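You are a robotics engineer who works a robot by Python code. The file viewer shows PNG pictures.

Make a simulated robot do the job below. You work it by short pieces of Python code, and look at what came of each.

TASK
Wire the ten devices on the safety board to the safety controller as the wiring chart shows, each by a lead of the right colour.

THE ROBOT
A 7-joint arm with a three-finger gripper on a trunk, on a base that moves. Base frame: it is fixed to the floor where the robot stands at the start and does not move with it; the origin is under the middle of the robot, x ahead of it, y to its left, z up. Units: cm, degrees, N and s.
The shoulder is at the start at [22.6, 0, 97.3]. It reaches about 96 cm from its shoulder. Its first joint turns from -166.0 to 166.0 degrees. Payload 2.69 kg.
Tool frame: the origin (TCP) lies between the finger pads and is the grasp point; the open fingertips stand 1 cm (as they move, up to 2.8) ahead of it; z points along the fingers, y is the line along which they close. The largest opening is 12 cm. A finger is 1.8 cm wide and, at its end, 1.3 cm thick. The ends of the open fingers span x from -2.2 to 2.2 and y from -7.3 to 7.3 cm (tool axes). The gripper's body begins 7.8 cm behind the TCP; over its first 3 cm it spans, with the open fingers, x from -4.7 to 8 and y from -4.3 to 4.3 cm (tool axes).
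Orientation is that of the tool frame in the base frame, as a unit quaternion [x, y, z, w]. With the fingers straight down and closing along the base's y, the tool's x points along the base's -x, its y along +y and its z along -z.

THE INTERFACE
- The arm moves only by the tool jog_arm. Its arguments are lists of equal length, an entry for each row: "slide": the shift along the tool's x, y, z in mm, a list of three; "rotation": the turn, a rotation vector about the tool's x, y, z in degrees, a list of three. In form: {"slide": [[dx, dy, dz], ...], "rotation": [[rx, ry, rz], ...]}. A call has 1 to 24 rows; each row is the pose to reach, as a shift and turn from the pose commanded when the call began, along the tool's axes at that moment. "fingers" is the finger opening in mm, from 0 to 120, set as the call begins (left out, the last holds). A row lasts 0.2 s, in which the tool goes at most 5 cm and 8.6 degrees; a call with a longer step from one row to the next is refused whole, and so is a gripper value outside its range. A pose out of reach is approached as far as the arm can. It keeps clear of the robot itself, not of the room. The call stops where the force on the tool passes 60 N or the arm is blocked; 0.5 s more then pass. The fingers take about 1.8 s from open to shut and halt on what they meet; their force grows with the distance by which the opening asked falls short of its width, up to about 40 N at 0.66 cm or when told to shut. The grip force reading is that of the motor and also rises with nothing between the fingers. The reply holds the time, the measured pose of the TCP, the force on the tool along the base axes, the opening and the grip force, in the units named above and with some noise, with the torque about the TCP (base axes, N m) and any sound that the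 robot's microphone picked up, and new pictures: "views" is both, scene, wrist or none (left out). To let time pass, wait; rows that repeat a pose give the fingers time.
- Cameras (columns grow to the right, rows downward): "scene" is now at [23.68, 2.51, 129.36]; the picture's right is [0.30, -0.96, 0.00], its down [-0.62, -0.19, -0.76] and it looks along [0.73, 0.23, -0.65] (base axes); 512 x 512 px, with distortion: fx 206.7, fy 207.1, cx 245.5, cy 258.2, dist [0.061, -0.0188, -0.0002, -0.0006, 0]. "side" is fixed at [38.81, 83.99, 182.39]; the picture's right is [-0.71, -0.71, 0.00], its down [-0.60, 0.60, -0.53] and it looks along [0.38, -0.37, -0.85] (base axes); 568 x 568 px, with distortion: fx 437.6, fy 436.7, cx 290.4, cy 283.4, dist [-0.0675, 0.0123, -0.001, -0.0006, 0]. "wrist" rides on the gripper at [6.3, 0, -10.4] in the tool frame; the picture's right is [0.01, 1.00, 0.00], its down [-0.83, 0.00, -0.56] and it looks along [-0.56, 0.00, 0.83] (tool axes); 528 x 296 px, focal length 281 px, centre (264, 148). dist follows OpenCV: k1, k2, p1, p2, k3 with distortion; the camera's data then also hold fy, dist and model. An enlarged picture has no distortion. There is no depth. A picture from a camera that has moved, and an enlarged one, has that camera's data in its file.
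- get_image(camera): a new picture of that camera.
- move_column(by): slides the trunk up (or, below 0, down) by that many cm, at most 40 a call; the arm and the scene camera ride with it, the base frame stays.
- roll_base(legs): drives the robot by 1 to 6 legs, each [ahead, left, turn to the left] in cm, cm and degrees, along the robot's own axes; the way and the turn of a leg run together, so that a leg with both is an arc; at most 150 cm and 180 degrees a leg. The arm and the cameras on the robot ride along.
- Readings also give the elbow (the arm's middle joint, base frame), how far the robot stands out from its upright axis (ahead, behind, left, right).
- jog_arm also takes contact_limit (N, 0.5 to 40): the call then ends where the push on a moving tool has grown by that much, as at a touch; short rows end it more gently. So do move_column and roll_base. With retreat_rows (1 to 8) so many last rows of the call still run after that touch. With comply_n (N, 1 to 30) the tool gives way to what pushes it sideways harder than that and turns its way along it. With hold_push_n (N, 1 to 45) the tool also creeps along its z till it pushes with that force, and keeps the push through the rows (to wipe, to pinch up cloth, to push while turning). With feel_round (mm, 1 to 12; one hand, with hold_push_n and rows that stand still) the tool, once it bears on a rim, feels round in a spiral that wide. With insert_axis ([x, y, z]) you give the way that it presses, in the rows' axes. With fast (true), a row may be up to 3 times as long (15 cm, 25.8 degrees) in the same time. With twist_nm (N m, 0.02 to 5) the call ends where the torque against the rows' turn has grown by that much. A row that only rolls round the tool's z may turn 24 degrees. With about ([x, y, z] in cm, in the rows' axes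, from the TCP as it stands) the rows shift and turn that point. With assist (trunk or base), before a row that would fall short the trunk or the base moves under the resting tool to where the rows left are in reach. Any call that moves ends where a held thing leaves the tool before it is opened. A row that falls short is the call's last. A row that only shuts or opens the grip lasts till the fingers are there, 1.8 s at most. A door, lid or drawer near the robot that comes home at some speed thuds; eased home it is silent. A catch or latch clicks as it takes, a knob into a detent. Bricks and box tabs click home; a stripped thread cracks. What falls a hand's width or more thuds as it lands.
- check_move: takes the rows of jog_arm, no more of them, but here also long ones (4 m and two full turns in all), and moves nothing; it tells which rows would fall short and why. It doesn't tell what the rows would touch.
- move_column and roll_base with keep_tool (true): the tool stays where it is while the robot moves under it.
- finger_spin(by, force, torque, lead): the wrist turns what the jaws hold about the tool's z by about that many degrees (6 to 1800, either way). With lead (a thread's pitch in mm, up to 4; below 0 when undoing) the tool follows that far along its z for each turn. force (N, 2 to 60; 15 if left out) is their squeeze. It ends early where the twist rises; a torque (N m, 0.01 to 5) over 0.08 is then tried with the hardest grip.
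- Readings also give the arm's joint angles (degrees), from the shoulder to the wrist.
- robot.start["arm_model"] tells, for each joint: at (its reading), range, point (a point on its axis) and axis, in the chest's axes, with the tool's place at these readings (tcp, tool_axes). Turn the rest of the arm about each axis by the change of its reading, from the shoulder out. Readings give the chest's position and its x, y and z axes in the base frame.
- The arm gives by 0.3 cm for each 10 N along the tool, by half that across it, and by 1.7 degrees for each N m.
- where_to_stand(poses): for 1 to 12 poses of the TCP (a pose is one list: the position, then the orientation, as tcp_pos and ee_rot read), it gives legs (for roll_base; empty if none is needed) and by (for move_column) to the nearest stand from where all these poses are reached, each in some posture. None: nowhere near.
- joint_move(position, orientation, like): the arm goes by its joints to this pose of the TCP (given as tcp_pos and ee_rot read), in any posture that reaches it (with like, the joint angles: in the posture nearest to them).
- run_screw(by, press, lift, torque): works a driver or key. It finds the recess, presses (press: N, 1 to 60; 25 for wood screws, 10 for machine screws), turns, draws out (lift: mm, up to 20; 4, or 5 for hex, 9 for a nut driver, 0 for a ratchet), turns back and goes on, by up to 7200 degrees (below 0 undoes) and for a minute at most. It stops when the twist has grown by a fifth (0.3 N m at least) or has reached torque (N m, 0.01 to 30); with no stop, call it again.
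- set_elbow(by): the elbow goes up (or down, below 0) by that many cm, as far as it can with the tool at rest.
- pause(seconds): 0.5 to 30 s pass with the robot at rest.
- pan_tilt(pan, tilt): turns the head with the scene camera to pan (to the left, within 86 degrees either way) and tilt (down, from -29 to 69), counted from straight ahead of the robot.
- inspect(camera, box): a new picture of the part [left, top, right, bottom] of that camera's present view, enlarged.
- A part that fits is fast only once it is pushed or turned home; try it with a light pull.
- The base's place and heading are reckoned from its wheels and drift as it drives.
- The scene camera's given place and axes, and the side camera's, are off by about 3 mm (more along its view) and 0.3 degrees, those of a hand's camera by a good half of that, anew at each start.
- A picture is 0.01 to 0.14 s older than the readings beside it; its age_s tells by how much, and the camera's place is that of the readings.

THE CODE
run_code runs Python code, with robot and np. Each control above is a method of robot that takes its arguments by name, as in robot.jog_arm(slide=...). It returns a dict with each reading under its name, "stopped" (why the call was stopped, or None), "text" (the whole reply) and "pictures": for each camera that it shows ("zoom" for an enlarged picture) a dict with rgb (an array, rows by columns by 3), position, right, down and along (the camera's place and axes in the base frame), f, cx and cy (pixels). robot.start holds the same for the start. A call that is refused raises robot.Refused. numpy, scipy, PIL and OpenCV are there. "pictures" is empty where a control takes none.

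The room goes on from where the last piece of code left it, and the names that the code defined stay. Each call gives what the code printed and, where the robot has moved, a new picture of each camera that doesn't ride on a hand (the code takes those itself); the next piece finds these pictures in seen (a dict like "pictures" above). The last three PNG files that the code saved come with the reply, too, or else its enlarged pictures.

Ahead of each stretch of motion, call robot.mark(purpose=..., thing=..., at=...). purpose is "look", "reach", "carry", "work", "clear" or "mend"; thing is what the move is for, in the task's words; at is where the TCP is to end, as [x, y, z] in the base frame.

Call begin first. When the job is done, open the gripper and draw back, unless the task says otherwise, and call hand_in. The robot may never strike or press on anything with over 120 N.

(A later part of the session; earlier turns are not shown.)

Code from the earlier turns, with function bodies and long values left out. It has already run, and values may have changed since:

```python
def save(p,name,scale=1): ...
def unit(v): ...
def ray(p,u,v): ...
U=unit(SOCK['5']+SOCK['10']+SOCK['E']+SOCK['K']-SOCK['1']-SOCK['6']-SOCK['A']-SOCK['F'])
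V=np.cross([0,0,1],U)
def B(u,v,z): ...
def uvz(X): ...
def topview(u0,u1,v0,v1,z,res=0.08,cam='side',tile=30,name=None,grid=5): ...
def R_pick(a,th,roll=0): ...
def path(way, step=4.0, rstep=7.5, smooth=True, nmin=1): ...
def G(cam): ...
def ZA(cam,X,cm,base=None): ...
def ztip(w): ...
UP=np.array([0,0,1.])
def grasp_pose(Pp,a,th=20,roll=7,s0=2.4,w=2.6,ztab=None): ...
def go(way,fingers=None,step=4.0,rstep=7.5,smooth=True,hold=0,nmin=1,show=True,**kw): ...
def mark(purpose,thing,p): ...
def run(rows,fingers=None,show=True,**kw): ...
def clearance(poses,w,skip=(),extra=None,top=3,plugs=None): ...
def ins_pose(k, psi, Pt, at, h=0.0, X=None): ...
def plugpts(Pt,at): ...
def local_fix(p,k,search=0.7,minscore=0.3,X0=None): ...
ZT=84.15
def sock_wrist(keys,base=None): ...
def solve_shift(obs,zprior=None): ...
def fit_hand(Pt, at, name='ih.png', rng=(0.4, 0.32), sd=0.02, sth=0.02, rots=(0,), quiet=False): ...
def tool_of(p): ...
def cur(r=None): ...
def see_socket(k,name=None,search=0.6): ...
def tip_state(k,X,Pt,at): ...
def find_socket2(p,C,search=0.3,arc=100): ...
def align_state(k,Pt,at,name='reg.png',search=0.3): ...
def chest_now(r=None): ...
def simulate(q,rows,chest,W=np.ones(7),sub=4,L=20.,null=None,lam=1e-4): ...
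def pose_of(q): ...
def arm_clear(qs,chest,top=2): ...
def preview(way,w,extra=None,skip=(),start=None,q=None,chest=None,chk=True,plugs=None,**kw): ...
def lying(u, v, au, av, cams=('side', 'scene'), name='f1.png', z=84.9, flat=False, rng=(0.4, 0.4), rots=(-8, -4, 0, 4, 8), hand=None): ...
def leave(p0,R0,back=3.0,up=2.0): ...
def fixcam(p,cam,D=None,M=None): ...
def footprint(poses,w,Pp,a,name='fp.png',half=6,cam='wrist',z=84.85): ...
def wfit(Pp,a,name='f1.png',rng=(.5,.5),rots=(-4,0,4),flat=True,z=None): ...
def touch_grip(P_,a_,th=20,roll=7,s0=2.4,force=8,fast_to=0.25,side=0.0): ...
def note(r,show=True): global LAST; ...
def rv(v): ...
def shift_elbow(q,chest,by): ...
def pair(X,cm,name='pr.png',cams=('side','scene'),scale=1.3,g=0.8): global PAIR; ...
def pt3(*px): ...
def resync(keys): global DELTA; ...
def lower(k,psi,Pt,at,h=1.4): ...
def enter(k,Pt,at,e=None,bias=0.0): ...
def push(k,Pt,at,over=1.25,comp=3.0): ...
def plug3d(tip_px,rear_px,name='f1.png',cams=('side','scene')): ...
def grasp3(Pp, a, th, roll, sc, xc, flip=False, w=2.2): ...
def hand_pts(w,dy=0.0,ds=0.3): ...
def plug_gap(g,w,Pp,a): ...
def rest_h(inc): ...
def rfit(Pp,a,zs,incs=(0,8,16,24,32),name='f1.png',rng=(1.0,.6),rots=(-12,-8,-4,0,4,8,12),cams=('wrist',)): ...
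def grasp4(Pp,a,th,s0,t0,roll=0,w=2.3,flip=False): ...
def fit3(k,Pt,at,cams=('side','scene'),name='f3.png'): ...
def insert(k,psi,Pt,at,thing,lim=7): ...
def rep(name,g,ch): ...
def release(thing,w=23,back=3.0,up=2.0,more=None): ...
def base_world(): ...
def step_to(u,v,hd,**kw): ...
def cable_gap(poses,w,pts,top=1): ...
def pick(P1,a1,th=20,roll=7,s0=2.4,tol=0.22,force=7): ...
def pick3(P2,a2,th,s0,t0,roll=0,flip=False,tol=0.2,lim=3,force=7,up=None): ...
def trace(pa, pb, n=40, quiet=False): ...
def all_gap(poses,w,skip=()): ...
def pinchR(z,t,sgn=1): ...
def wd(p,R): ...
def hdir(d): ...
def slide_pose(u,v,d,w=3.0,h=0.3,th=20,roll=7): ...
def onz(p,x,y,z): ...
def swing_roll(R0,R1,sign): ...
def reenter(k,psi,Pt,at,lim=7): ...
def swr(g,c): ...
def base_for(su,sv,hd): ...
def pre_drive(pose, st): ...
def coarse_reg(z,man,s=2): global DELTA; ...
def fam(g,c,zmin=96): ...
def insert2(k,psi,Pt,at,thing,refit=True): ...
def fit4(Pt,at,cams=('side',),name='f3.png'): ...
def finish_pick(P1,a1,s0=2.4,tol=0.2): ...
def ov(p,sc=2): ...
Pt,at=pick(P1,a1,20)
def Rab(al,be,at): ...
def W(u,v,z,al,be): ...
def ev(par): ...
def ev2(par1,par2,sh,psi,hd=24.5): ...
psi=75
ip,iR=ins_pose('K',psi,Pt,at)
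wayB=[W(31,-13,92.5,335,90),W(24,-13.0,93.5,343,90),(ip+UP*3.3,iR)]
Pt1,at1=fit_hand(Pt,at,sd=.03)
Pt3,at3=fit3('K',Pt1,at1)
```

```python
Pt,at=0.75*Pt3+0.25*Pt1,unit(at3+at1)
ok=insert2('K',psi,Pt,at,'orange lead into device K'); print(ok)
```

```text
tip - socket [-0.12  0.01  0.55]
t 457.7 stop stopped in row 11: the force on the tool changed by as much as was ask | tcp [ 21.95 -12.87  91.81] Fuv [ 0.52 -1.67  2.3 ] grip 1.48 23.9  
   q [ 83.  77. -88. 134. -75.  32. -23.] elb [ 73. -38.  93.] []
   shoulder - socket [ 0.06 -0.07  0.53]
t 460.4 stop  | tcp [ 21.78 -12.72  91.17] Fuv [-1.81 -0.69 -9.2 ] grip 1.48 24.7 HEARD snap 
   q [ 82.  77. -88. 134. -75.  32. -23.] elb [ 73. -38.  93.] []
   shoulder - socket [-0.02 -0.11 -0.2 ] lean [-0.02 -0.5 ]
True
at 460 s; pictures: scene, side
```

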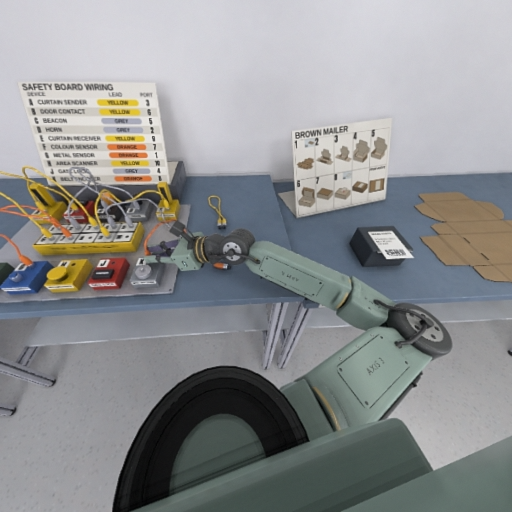

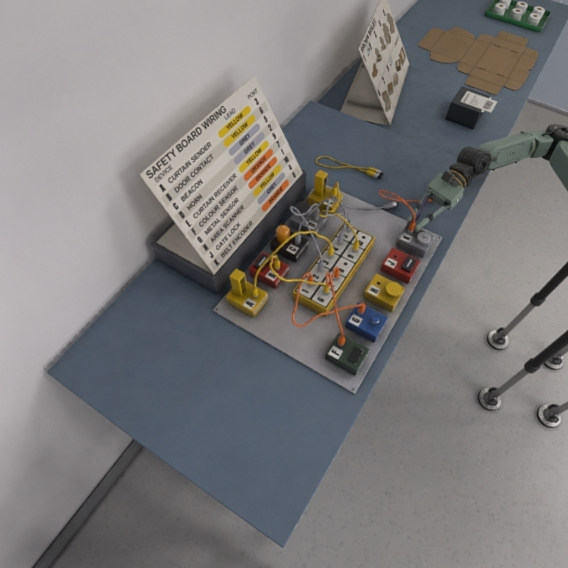

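```python
pair(B(31,-8,89),14)
```

```text
at 460 s; pictures: pr.png
```

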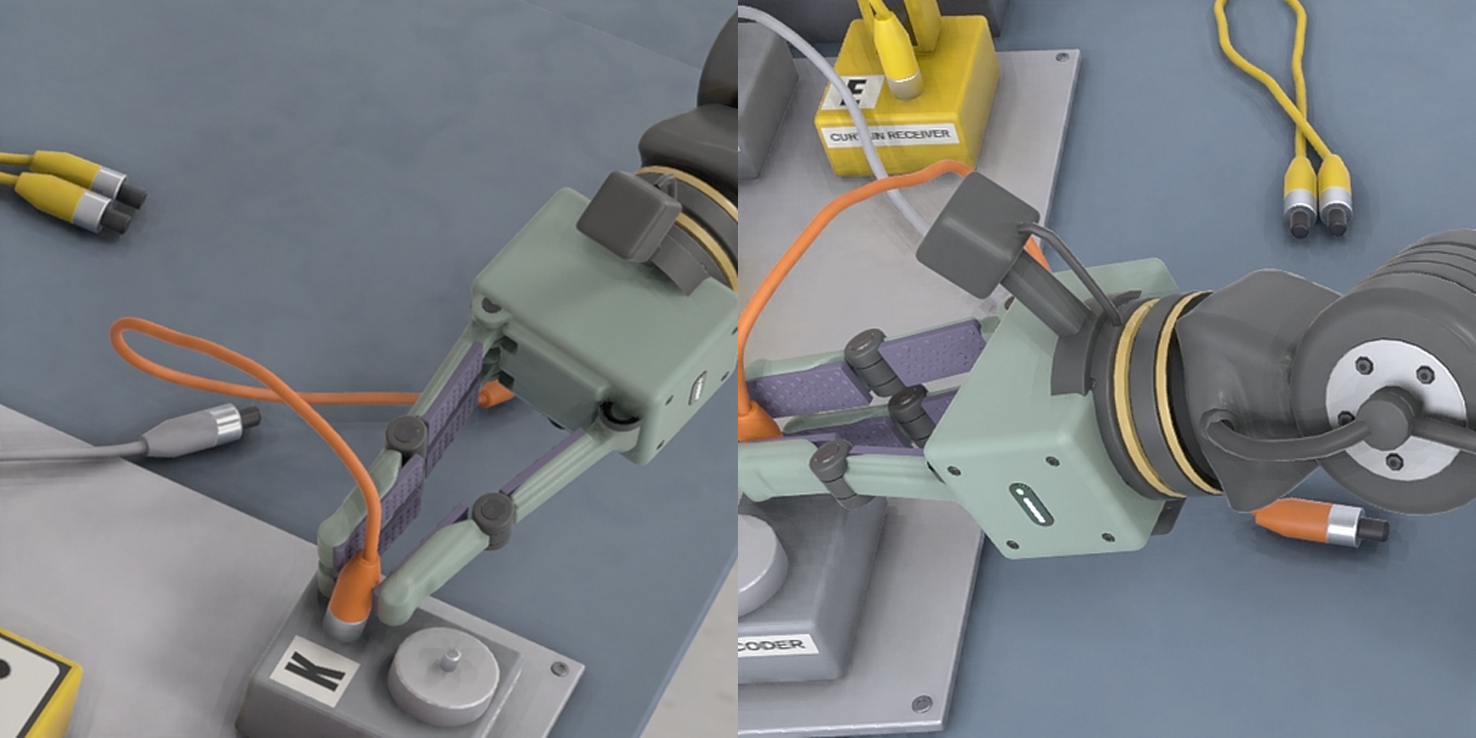

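```python
p_,s_,o_=PAIR[1]
def pz(k,x,y,z):
    p,s,o=PAIR[k]; return onz(p,(x-o+.5)/s-.5,(y+.5)/s-.5,z)
sh=uvz(pz(1,1358,528,84.9)); re=uvz(pz(1,1258,516,84.9)); print(sh,re)
d=unit(sh-re)
P2,a2=lying(sh[0],sh[1],d[0],d[1],cams=('scene',))
g2=grasp_pose(P2,a2,20,7,2.4,2.3,ZT); hov=(g2[0]+UP*3.2,g2[1])
p0,R0=cur(); f=swing_roll(R0,g2[1],0); hd=unit(R0[:,2]*[1,1,0])
way=[(p0-hd*1.2+UP*0.7,R0),(p0-hd*4+UP*3,f(.08,.08)),(B(32,-15.5,96),f(.5,.5)),(B(36.5,-14.5,93.5),f(.92,.92)),hov]
preview(way,2.3,skip=('plugK',)); preview(way+[g2],2.3,skip=('table',),chk=False)
print(clearance([g2],2.3),fam(g2,chest_now()))
```

```text
[ 40.17 -12.67  84.9 ] [ 36.35 -11.85  84.9 ]
plug [ 40.29 -12.66  84.9 ] dir [ 0.97 -0.25  0.  ] [(81, 0.008)]
swing 91 roll -5
 hand [('fK', 2.45), ('devK', 2.58), ('table', 3.21)] arm [('table', 11.5), ('plugK', 16.2)] 
 q end [ 56. 123. -92. 117. -69.  93.  -5.] elbow [ 60. -29. 121.] lowest [ 75. -40.  96.] q1max 87.0 q4max 136.0 q6 38.0 93.0 maxstep 9.0 miss 0.00
13 every row is in reach
 hand [('plugK', 2.0), ('fK', 2.41), ('devK', 2.54)] arm [('table', 11.5), ('plugK', 13.3)] 
 q end [ 55. 121. -96. 118. -72.  91.  -3.] elbow [ 60. -28. 119.] lowest [ 75. -40.  96.] q1max 87.0 q4max 135.0 q6 38.0 93.0 maxstep 9.0 miss 0.00
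[('table', 0.01), ('plugK', 5.33), ('devK', 6.17)] [(60, [55, 121, 118, -72, 91, -3]), (70, [55, 113, 118, -77, 99, -1]), (80, [55, 104, 118, -82, 107, 0])]
at 460 s; pictures: scene, side, f1.png
```

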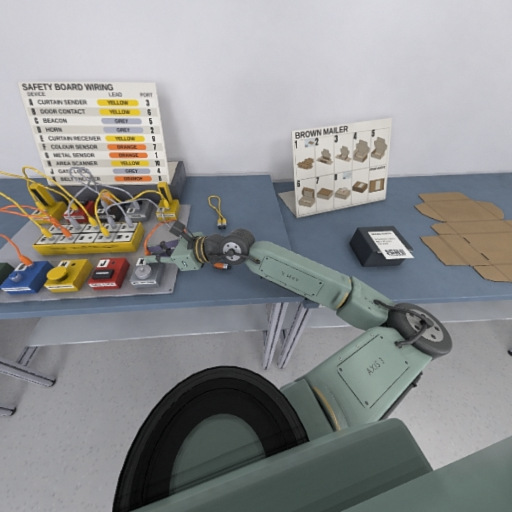

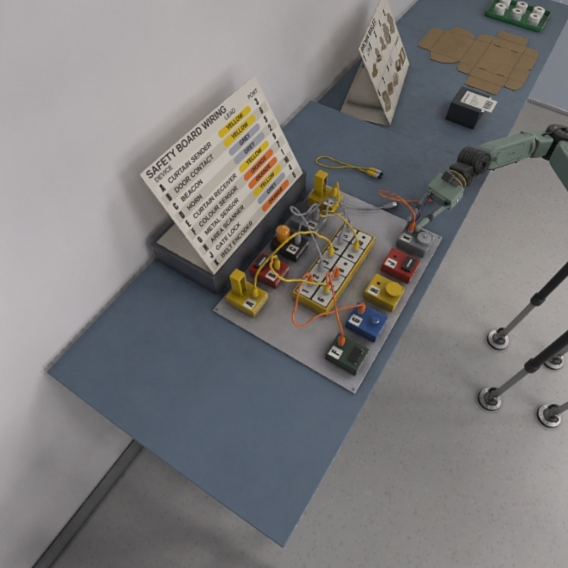

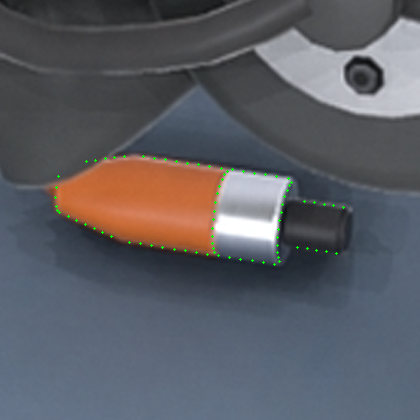

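```python
def depart(thing,way,nxt,at_,w=23,n=2,**kw):
    mark('clear',thing,way[1][0]); note(robot.jog_arm(slide=[[0,0,0]],rotation=[[0,0,0]],fingers=float(w)),False)
    rows=path([cur()]+way,**kw); rows.append(rows[-1])
    run(rows[:n],show=False); mark('reach',nxt,at_); rows=rows[n:]
    while rows:
        m=len(rows) if len(rows)<=24 else int(np.ceil(len(rows)/2)); r=run(rows[:m]); rows=rows[m:]
        if r['stopped']: break
depart('orange lead in device K',way,'free plug of the orange lead from K',g2[0])
P1,a1=wfit(P2,a2,z=84.9,rng=(.7,.7),rots=(-8,-4,0,4,8))
print((P1-P2)@np.c_[U,V,UP])
footprint([grasp_pose(P1,a1,20,7,2.4,2.3,ZT)],2.3,P1,a1)
```

```text
t 466.5 stop  | tcp [ 36.83 -12.13  90.74] Fuv [-0.34 -0.12  0.3 ] grip 2.31 0.1  
   q [ 56. 114. -86. 116. -74. 102.  -3.] elb [ 61. -27. 116.] []
plug [ 40.25 -12.64  84.9 ] dir [ 0.97 -0.24  0.  ] [(92, 0.008)]
[-0.04  0.02  0.  ]
at 466 s; pictures: scene, side, f1.png, fp.png
```

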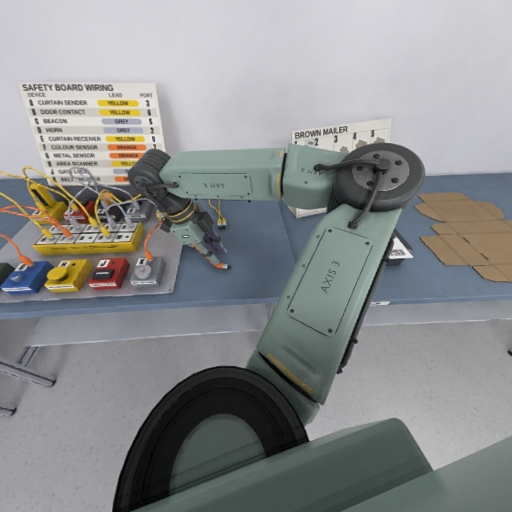

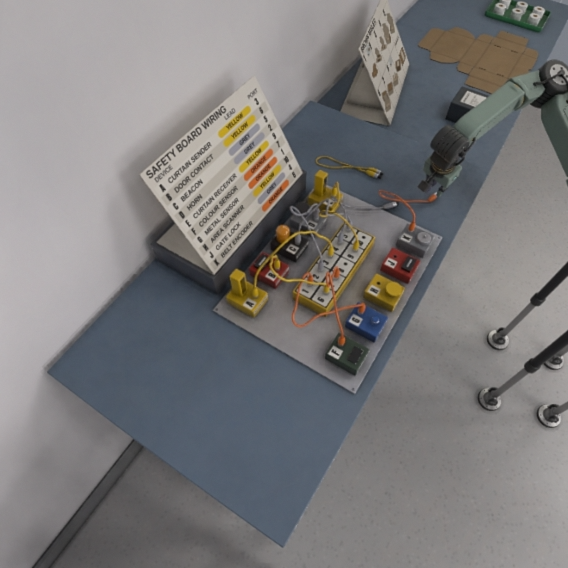

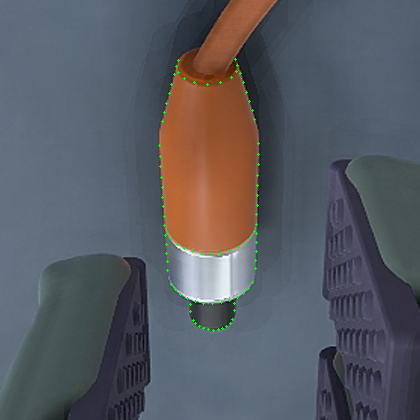

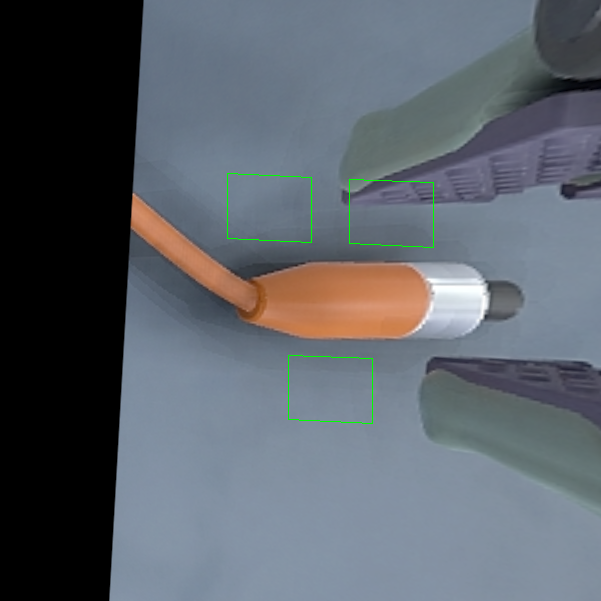

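```python
Pt,at=pick(P1,a1,20)
pair(B(8,-3,93),17)
```

```text
touch: True at [-0.06  0.02  0.02] F [0.2, 0.0, 0.0]
plug [ 40.21 -12.61  84.95] dir [ 0.97 -0.24 -0.  ] [(90, 0.008)]
in hand: shoulder [-2.31  0.03  3.4 ] theta 20.0 yaw 0.3 s0 2.41 t0 0.13
t 470.3 stop  | tcp [ 36.98 -12.11  87.22] Fuv [-0.53 -0.49 -0.4 ] grip 1.51 31.0  
   q [ 55. 112. -90. 118. -78. 100.  -1.] elb [ 62. -26. 114.] []
in hand: shoulder [-2.28  0.03  3.4 ] theta 20.0 yaw -0.7 s0 2.41 t0 0.07
   n 90 med 0.008
at 470 s; pictures: scene, side, ih.png, pr.png
```

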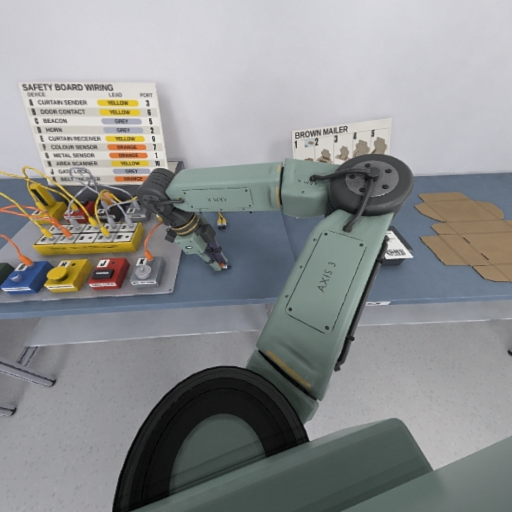

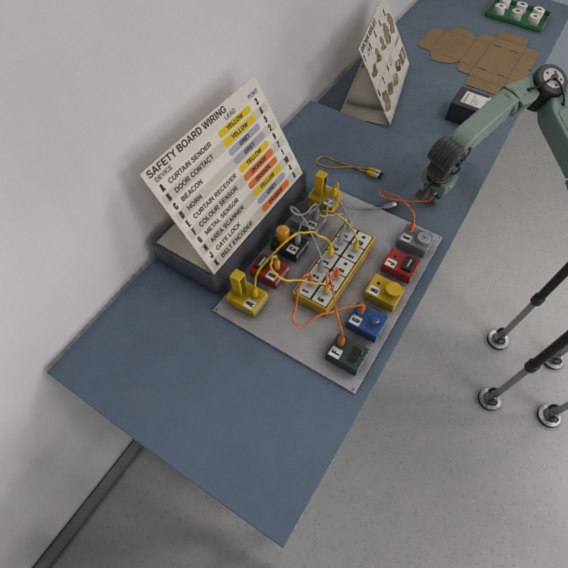

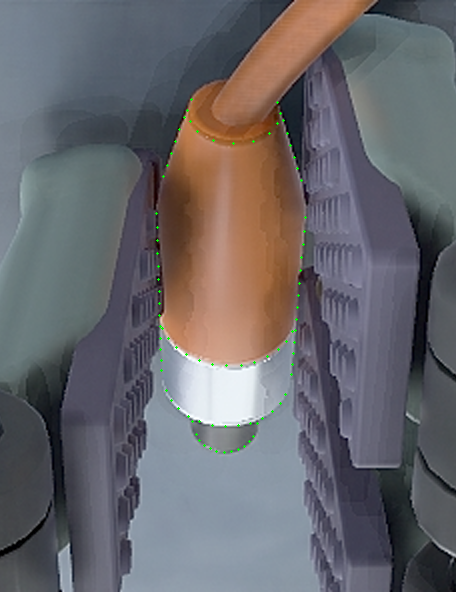

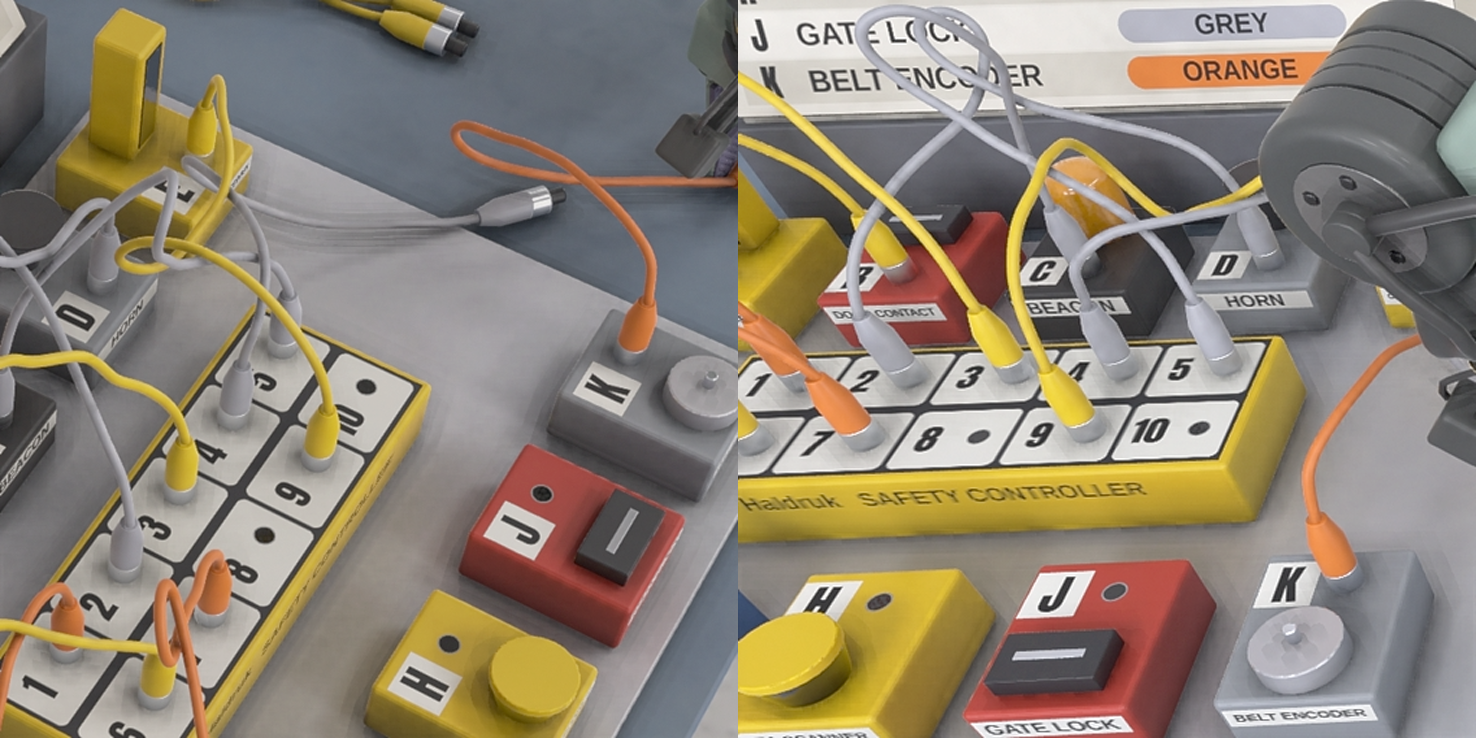

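```python
for p in (-10,-5,0,5,10,15): print(p,clearance([ins_pose('8',p,Pt,at)],2.3,skip=('ctrl',)),swr(ins_pose('8',p,Pt,at),chest_now()))
psi=3; ip,iR=ins_pose('8',psi,Pt,at); p0,R0=cur()
way=[(p0+UP*3,R0),W(36,-16,98,335,30),W(22,-16.5,104,305,55),W(8,-11.5,102,282,80),W(1,-4.8,96,273,90),(ip+UP*3.3,iR)]
preview(way,1.5,skip=('table',)); _=preview(way+[(ip,iR)],1.5,skip=('table','ctrl'),chk=False)
```

```text
-10 [('fH', 0.55), ('plug7', 1.78), ('plug9', 1.94)] 50..80
-5 [('fH', 0.53), ('plug7', 1.83), ('plug9', 1.99)] 50..90
0 [('fH', 0.52), ('plug7', 1.86), ('plug9', 1.99)] 50..90
5 [('fH', 0.52), ('plug7', 1.83), ('plug9', 1.95)] 50..90
10 [('fH', 0.54), ('plug7', 1.81), ('plug9', 1.89)] 50..90
15 [('fH', 1.14), ('plug9', 1.79), ('plug7', 1.83)] 50..90
 hand [('plug7', 2.33), ('plug9', 2.37), ('ctrl', 3.62)] arm [('fH', 11.1), ('devH', 12.6)] 
 q end [   6.  115. -106.  108. -136.   94.  114.] elbow [ 35. -20. 115.] lowest [ 69. -33. 114.] q1max 73.0 q4max 130.0 q6 71.0 101.0 maxstep 13.0 miss 0.00
19 every row is in reach
 hand [('fH', 0.52), ('plug7', 2.25), ('plug9', 2.36)] arm [('fH', 8.4), ('devH', 9.8)] 
 q end [   5.  113. -109.  108. -138.   95.  116.] elbow [ 34. -20. 114.] lowest [ 34. -20. 114.] q1max 73.0 q4max 130.0 q6 72.0 101.0 maxstep 13.0 miss 0.00
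at 470 s; pictures: scene, side
```

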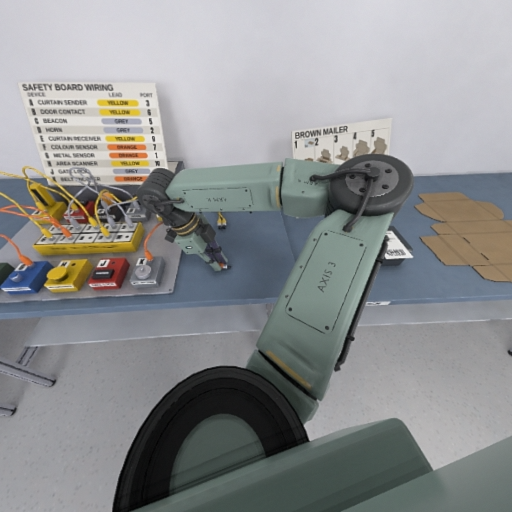

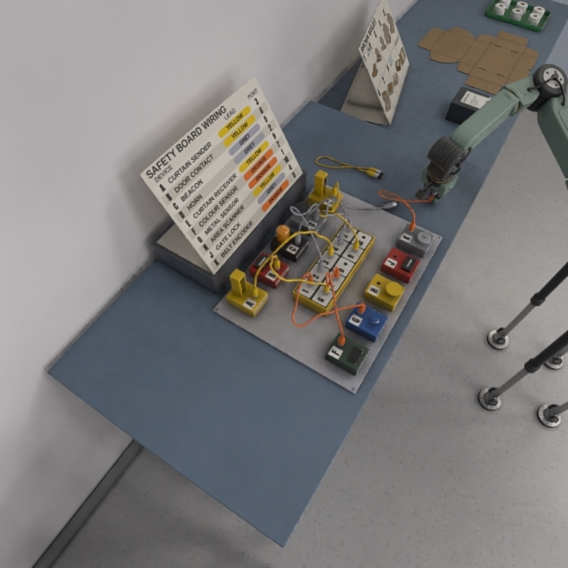

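```python
psi=15; ip,iR=ins_pose('8',psi,Pt,at)
way=[(p0+UP*3,R0),W(36,-16,98,337,30),W(22,-16.5,104,312,55),W(8,-11.5,102,292,80),W(1,-4.8,96,286,90),(ip+UP*3.3,iR)]
preview(way,1.5,skip=('table',),chk=False)
mark('carry','orange lead from device K to port 8',ip+UP*3.3)
go(way,hold=1)
Pt1,at1=fit_hand(Pt,at,sd=.03)
resync(['8'])
pair(B(10,-4,95),17)
Pt3,at3=fit3('8',Pt1,at1)
```

```text
hand [('plug9', 2.19), ('plug7', 2.52), ('ctrl', 3.62)] arm [('fJ', 11.7), ('fH', 11.9)] 
 q end [  15.  116. -103.  116. -142.   83.  110.] elbow [ 40. -20. 116.] lowest [ 69. -33. 114.] q1max 73.0 q4max 131.0 q6 65.0 101.0 maxstep 14.0 miss 0.00
t 474.6 stop  | tcp [ 0.76 -5.09 95.19] Fuv [ 0.47 -1.45  1.  ] grip 1.51 30.6  
   q [  17.  104.  -96.  117. -149.   90.  101.] elb [ 41. -18. 110.] []
   err [-0.36 -0.03 -0.23] 0.61
in hand: shoulder [-2.28  0.05  3.36] theta 19.0 yaw -0.2 s0 2.39 t0 0.06
   n 90 med 0.01
   8 [-0.21 -0.01] 0.72
   shift [-0.21 -0.01 -0.  ]
   side socket 8 off [0.   0.02] score 1.00
   scene socket 8 off [-0.5  -0.54] score 0.00
plug [ 0.31 -2.77 92.09] dir [ 0.01  0.   -1.  ] [(90, 0.014), (31, 0.012)]
in hand: shoulder [-2.15  0.05  3.16] theta 19.7 yaw -0.3 s0 2.20 t0 0.23
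at 475 s; pictures: scene, side, ih.png, pr.png, f3.png
```

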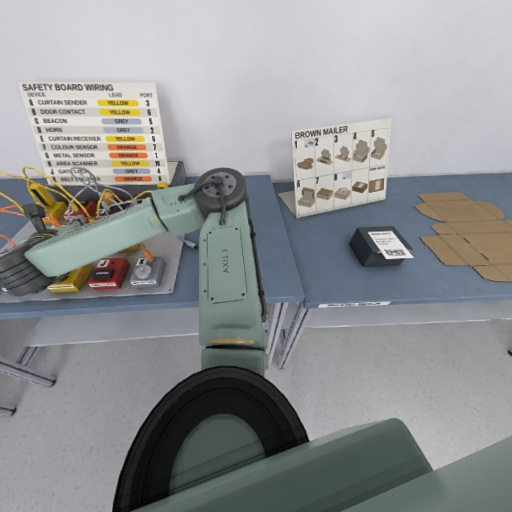

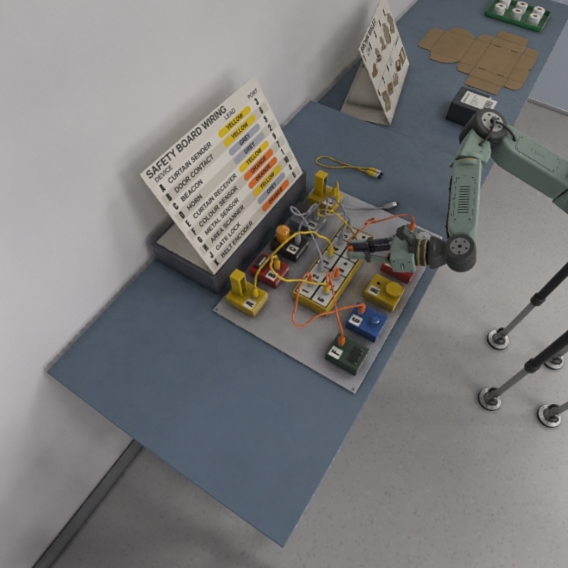

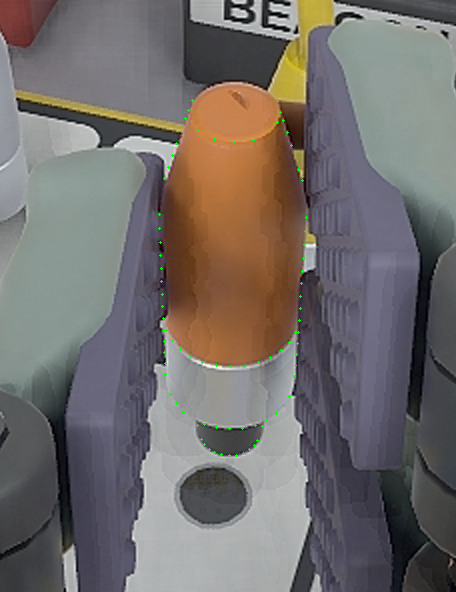

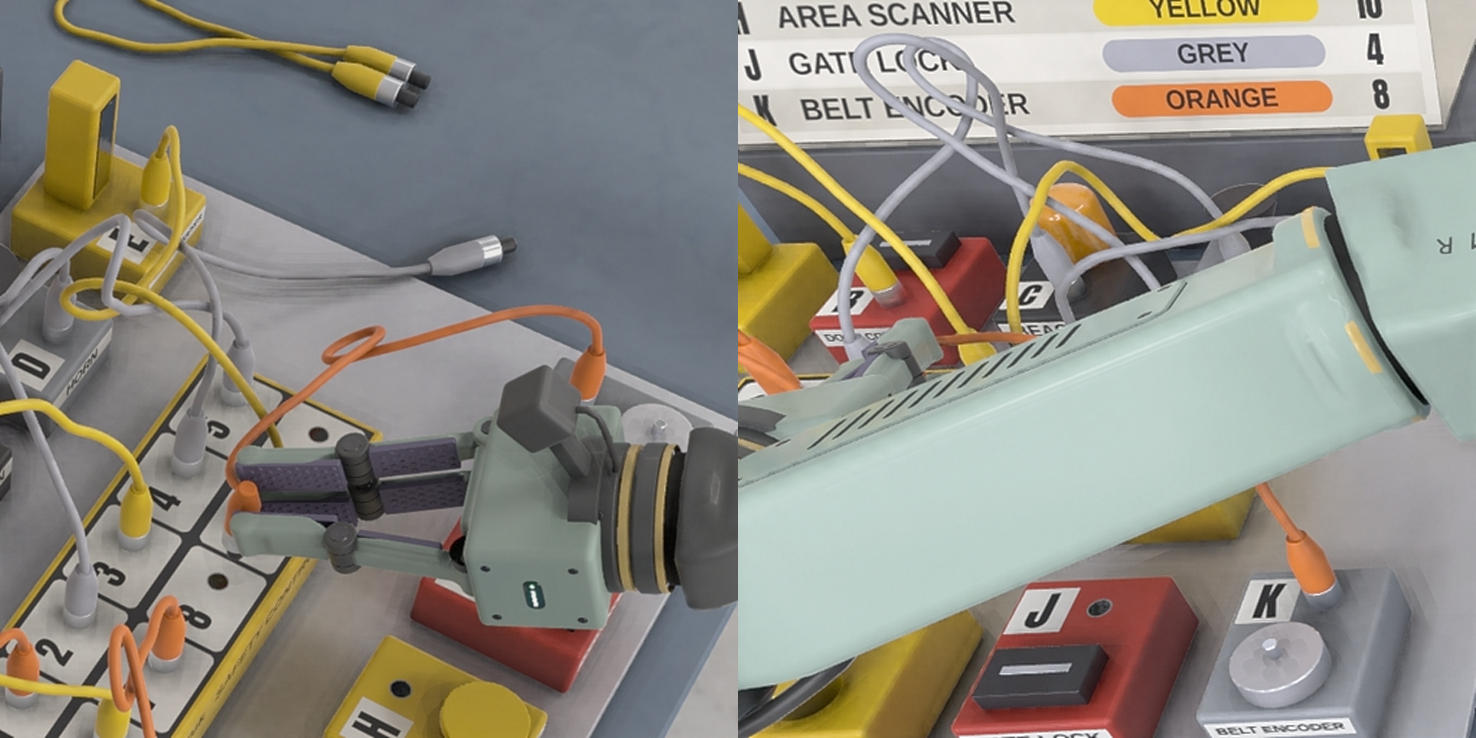

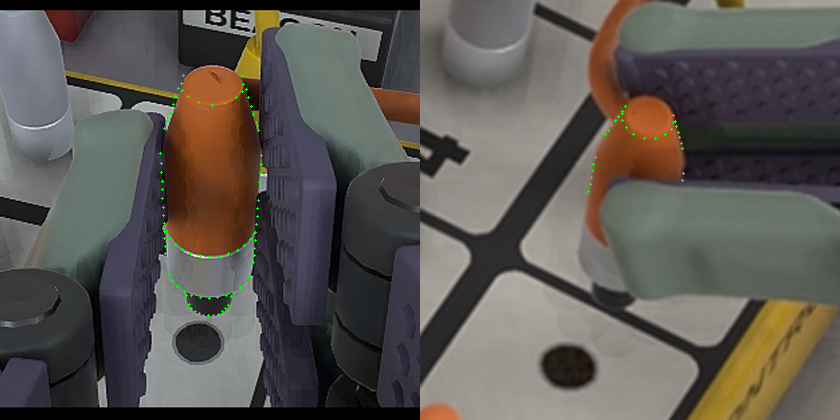

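```python
save(G('wrist'),'w.png',2)
z=ZA('side',B(6,-2,95),8); save(z,'s.png',2)
```

```text
at 475 s; pictures: w.png, s.png
```

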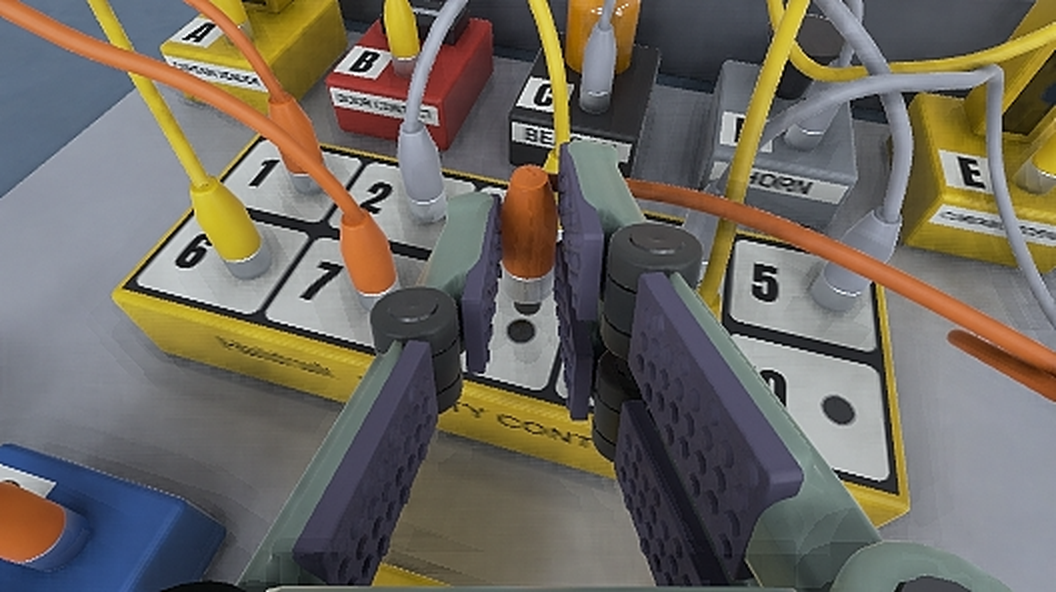

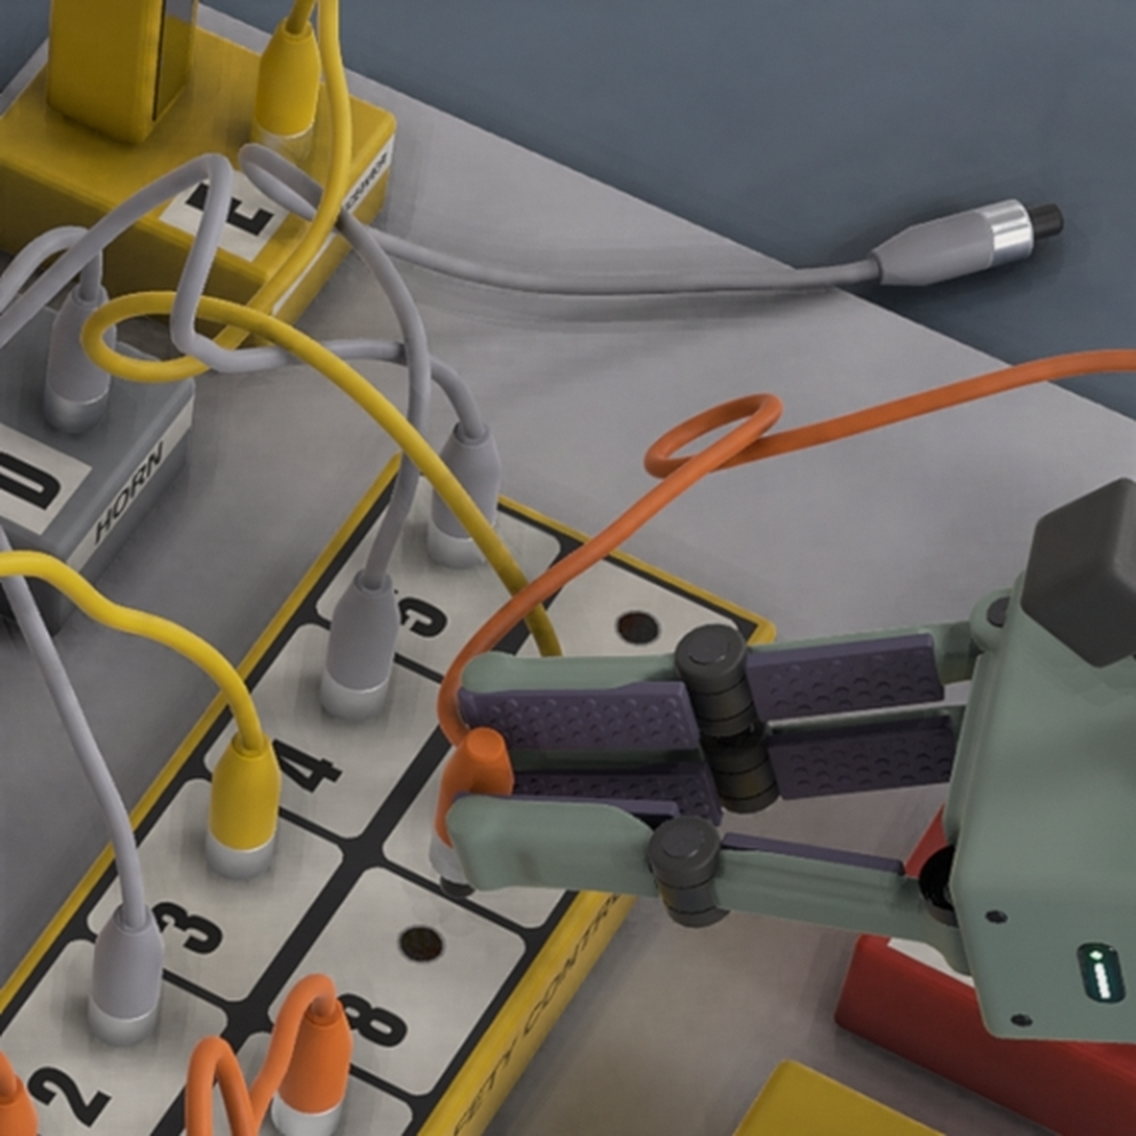

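```python
w=G('wrist')
def tri(pa,xa,pb,xb):
    oa,da=ray(pa,*xa); ob,db=ray(pb,*xb); Ma=np.eye(3)-np.outer(da,da); Mb=np.eye(3)-np.outer(db,db); X=np.linalg.solve(Ma+Mb,Ma@oa+Mb@ob); N=np.cross(da,db)
    return X,abs(N@(ob-oa))/np.linalg.norm(N)
def tri_pl(pa,xa,pb,pl):
    pl=np.array(pl,float); t=np.linspace(0,len(pl)-1,200); Q=np.c_[np.interp(t,range(len(pl)),pl[:,0]),np.interp(t,range(len(pl)),pl[:,1])]
    return min((tri(pa,xa,pb,q) for q in Q),key=lambda t:t[1])
pl=np.array([(460,740),(447,700),(470,650),(530,598),(600,545),(680,480),(740,435),(775,408)])/2
for x in [(640,190),(740,215),(850,262),(950,312),(1050,355)]:
    X,e=tri_pl(w,np.array(x)/2,z,pl); print(uvz(X).round(1),round(e,2))
X,e=tri(w,(955/2,338/2),z,(650/2,460/2)); print('loop tip',uvz(X).round(1),e)
```

```text
[ 2.8 -1.1 94.9] 0.0
[ 5.2 -1.6 95.2] 0.01
[ 7.8 -2.2 95. ] 0.02
[10.2 -2.6 94.5] 0.02
[12.1 -3.2 94.5] 0.01
loop tip [12.  -1.2 92.2] 0.2608746562781751
at 475 s; pictures: none, as the robot has not moved
```

```python
Pt,at=0.75*Pt3+0.25*Pt1,unit(at3+at1)
ok=insert2('8',psi,Pt,at,'orange lead from device K into port 8'); print(ok)
save(G('wrist'),'w.png',2)
z=ZA('side',B(8,-3,93),8); save(z,'s.png',2)
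```

```text
tip - socket [0.07 0.17 0.62]
t 478.4 stop stopped in row 11: the force on the tool changed by as much as was ask | tcp [ 0.59 -4.58 92.55] Fuv [ 0.9  -0.94  0.5 ] grip 1.51 30.9  
   q [  16.  103.  -99.  116. -153.   90.  104.] elb [ 41. -18. 108.] []
   shoulder - socket [-0.14 -0.02  0.55]
t 481.2 stop  | tcp [ 0.57 -4.7  91.93] Fuv [ 0.41  0.83 -1.3 ] grip 1.51 30.3 HEARD snap 
   q [  16.  102.  -99.  116. -153.   90.  104.] elb [ 41. -17. 108.] []
   shoulder - socket [-0.1  -0.03  0.02] lean [-0.22 -0.08]
True
at 481 s; pictures: scene, side, w.png, s.png
```

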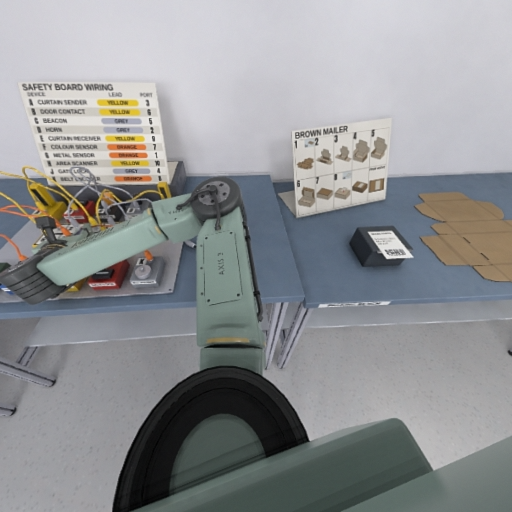

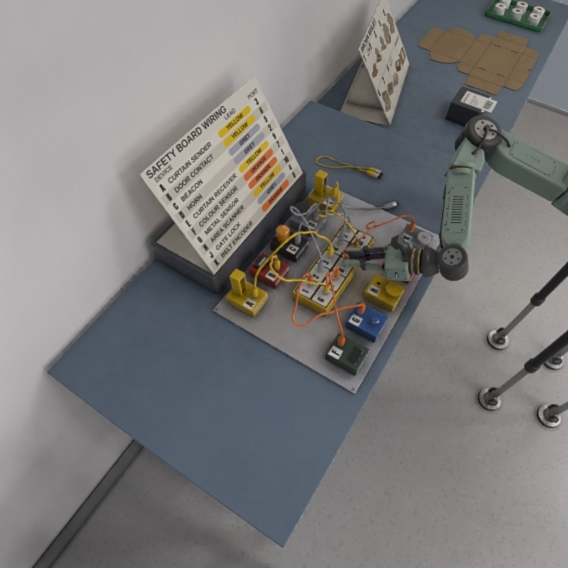

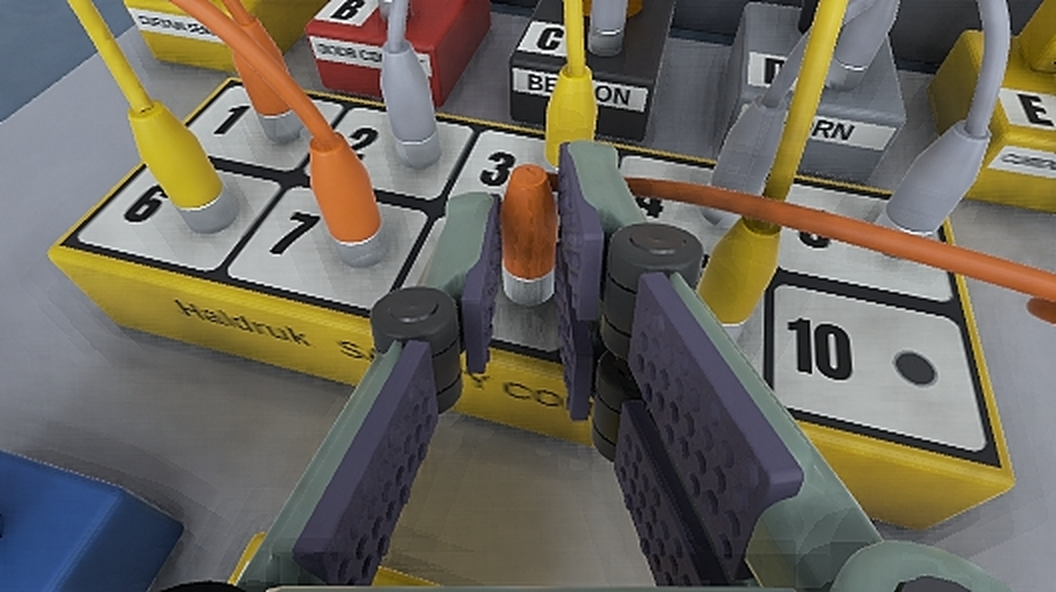

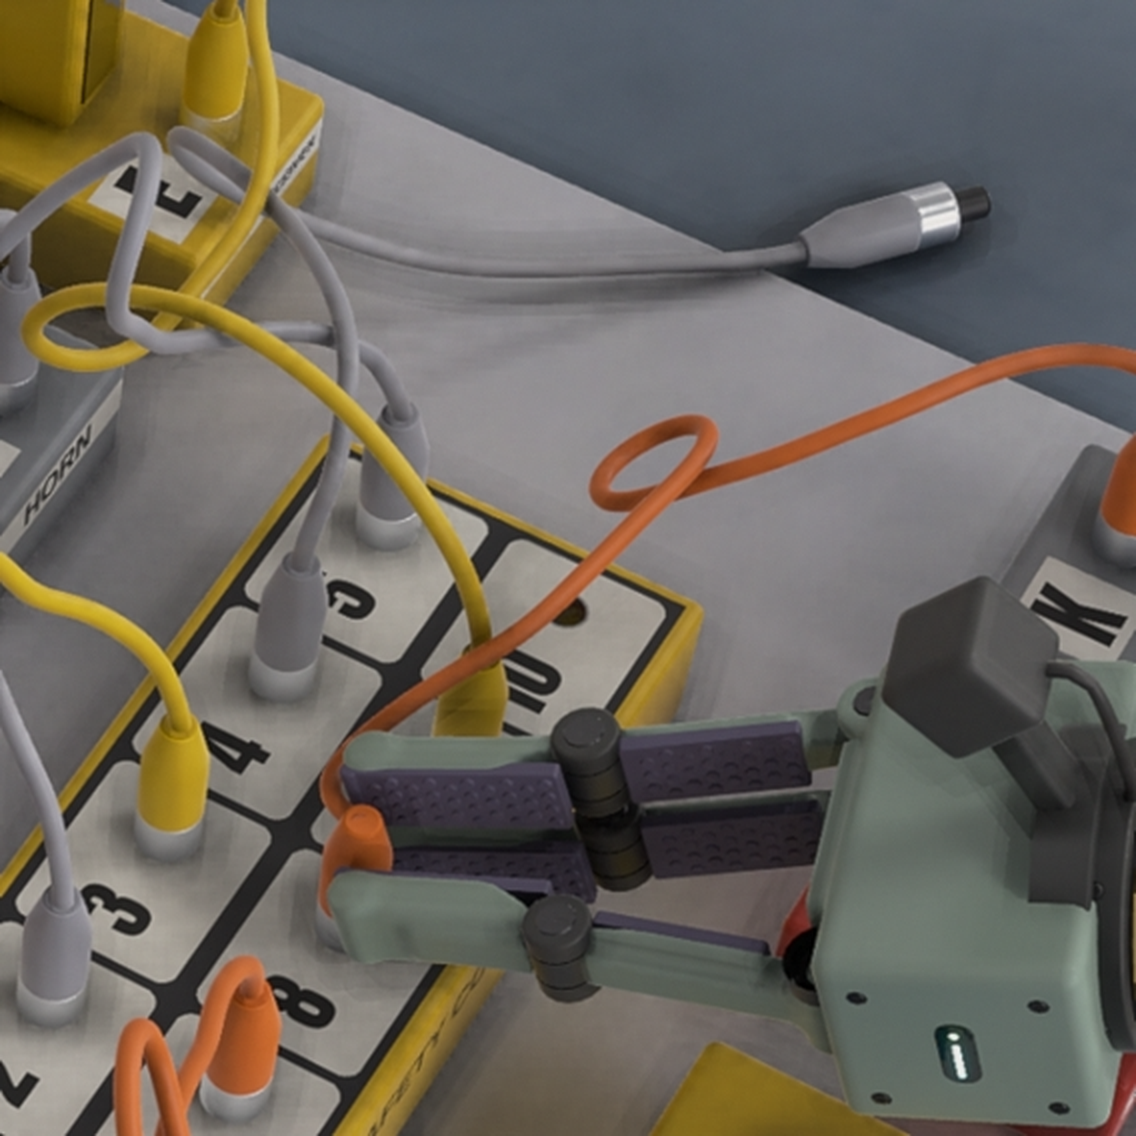

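```python
Pa,aa=lying(37.7,6.0,0,-1,cams=('side',),rng=(.6,.4),name='a.png')
Pb,ab=lying(39.5,6.1,0.05,-1,cams=('side',),rng=(.6,.4),name='b.png')
topview(31,46,1,16,84.9,res=0.02,name='top.png',grid=1,tile=15)
```

```text
plug [37.54  5.9  84.9 ] dir [ 0.02 -1.   -0.  ] [(85, 0.008)]
plug [39.2   5.99 84.9 ] dir [ 0.04 -1.    0.  ] [(78, 0.015)]
at 481 s; pictures: a.png, b.png, top.png
```

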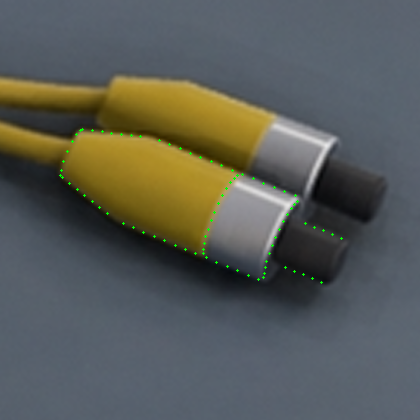

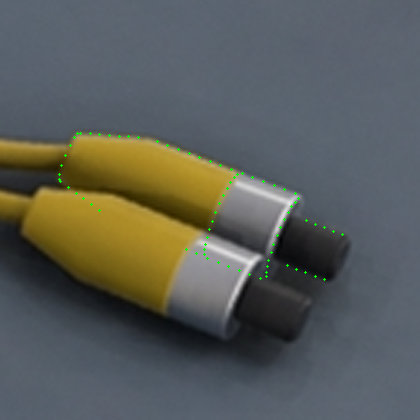

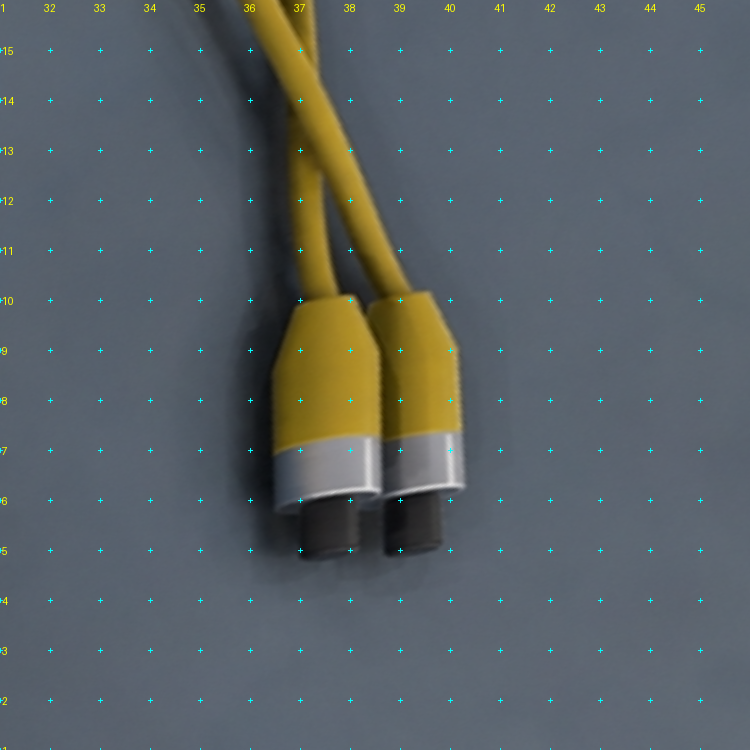

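```python
gY=grasp_pose(Pb,ab,20,7,2.4,2.3,ZT); print((gY[1].T@np.c_[U,V,UP]).round(2)); print(uvz(gY[0]))
def vertex(w): return np.array([0.9,-(w/2+1.3),ztip(w)])
print('vertex in grasp',uvz(gY[0]+gY[1]@vertex(2.3)))
c=chest_now()
for th in (10,15,20):
    for ro in (-28,28):
        R=R_pick(ab,th,ro); g=(B(38.3,9.2,85.2)-R@vertex(2.3),R); print(th,ro,(R[:,1]@np.c_[U,V,UP]).round(2),swr(g,c),clearance([g],2.3))
print(swr(gY,c))
```

```text
[[ 0.    0.94 -0.34]
 [ 0.99  0.04  0.12]
 [ 0.13 -0.34 -0.93]]
[38.75  9.3  87.33]
vertex in grasp [36.67  9.13 84.2 ]
10 -28 [ 0.88  0.04 -0.47] 30..130 [('table', -1.5), ('card', 1.47), ('board', 12.25)]
10 28 [0.88 0.04 0.47] 30..70 [('table', 1.0), ('chart', 6.89), ('fE', 9.63)]
15 -28 [ 0.88  0.04 -0.47] 40..120 [('table', -1.6), ('card', 1.8), ('board', 12.25)]
15 28 [0.88 0.04 0.47] 30..60 [('table', 1.0), ('chart', 4.91), ('fE', 9.5)]
20 -28 [ 0.88  0.04 -0.47] 40..100 [('table', -1.7), ('card', 2.22), ('board', 12.25)]
20 28 [0.88 0.04 0.47] 40..50 [('table', 1.0), ('chart', 3.36), ('fE', 9.41)]
40..80
at 481 s; pictures: none, as the robot has not moved
```

```python
Rw=R_pick(ab,12,25); mid_u=(uvz(Pa)[0]+uvz(Pb)[0])/2-0.09
gw=(B(mid_u-0.15,9.2,85.25)-Rw@vertex(2.3),Rw); hov=(gw[0]+UP*2.6,Rw)
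p0,R0=cur(); f=swing_roll(R0,Rw,0); hd=unit(R0[:,2]*[1,1,0])
way=[(p0-hd*1.2+UP*0.5,R0),(p0-hd*3.5+UP*2.5,f(.05,.0)),(B(6,-11,100),f(.35,.2)),(B(20,-9,103),f(.7,.6)),(B(33,2,99),f(.95,.95)),hov]
preview(way,2.3,skip=('plug8',)); _=preview(way+[gw],2.3,skip=('plug8',),chk=False)
```

```text
swing 89 roll -2
 hand [('ctrl', 2.21), ('plug9', 2.28), ('fH', 3.13)] arm [('chart', 7.8), ('plugK', 11.9)] 
 q end [  25.  108. -107.   50.  -81.  113.   30.] elbow [ 46. -18. 111.] lowest [ 40. -18. 109.] q1max 34.0 q4max 119.0 q6 95.0 115.0 maxstep 11.0 miss 0.00
17 every row is in reach
 hand [('table', 1.05), ('ctrl', 2.17), ('plug9', 2.26)] arm [('chart', 7.8), ('plugK', 11.9)] 
 q end [  26.  106. -107.   51.  -82.  111.   32.] elbow [ 47. -18. 110.] lowest [ 40. -18. 109.] q1max 34.0 q4max 119.0 q6 95.0 115.0 maxstep 11.0 miss 0.00
at 481 s; pictures: scene, side
```

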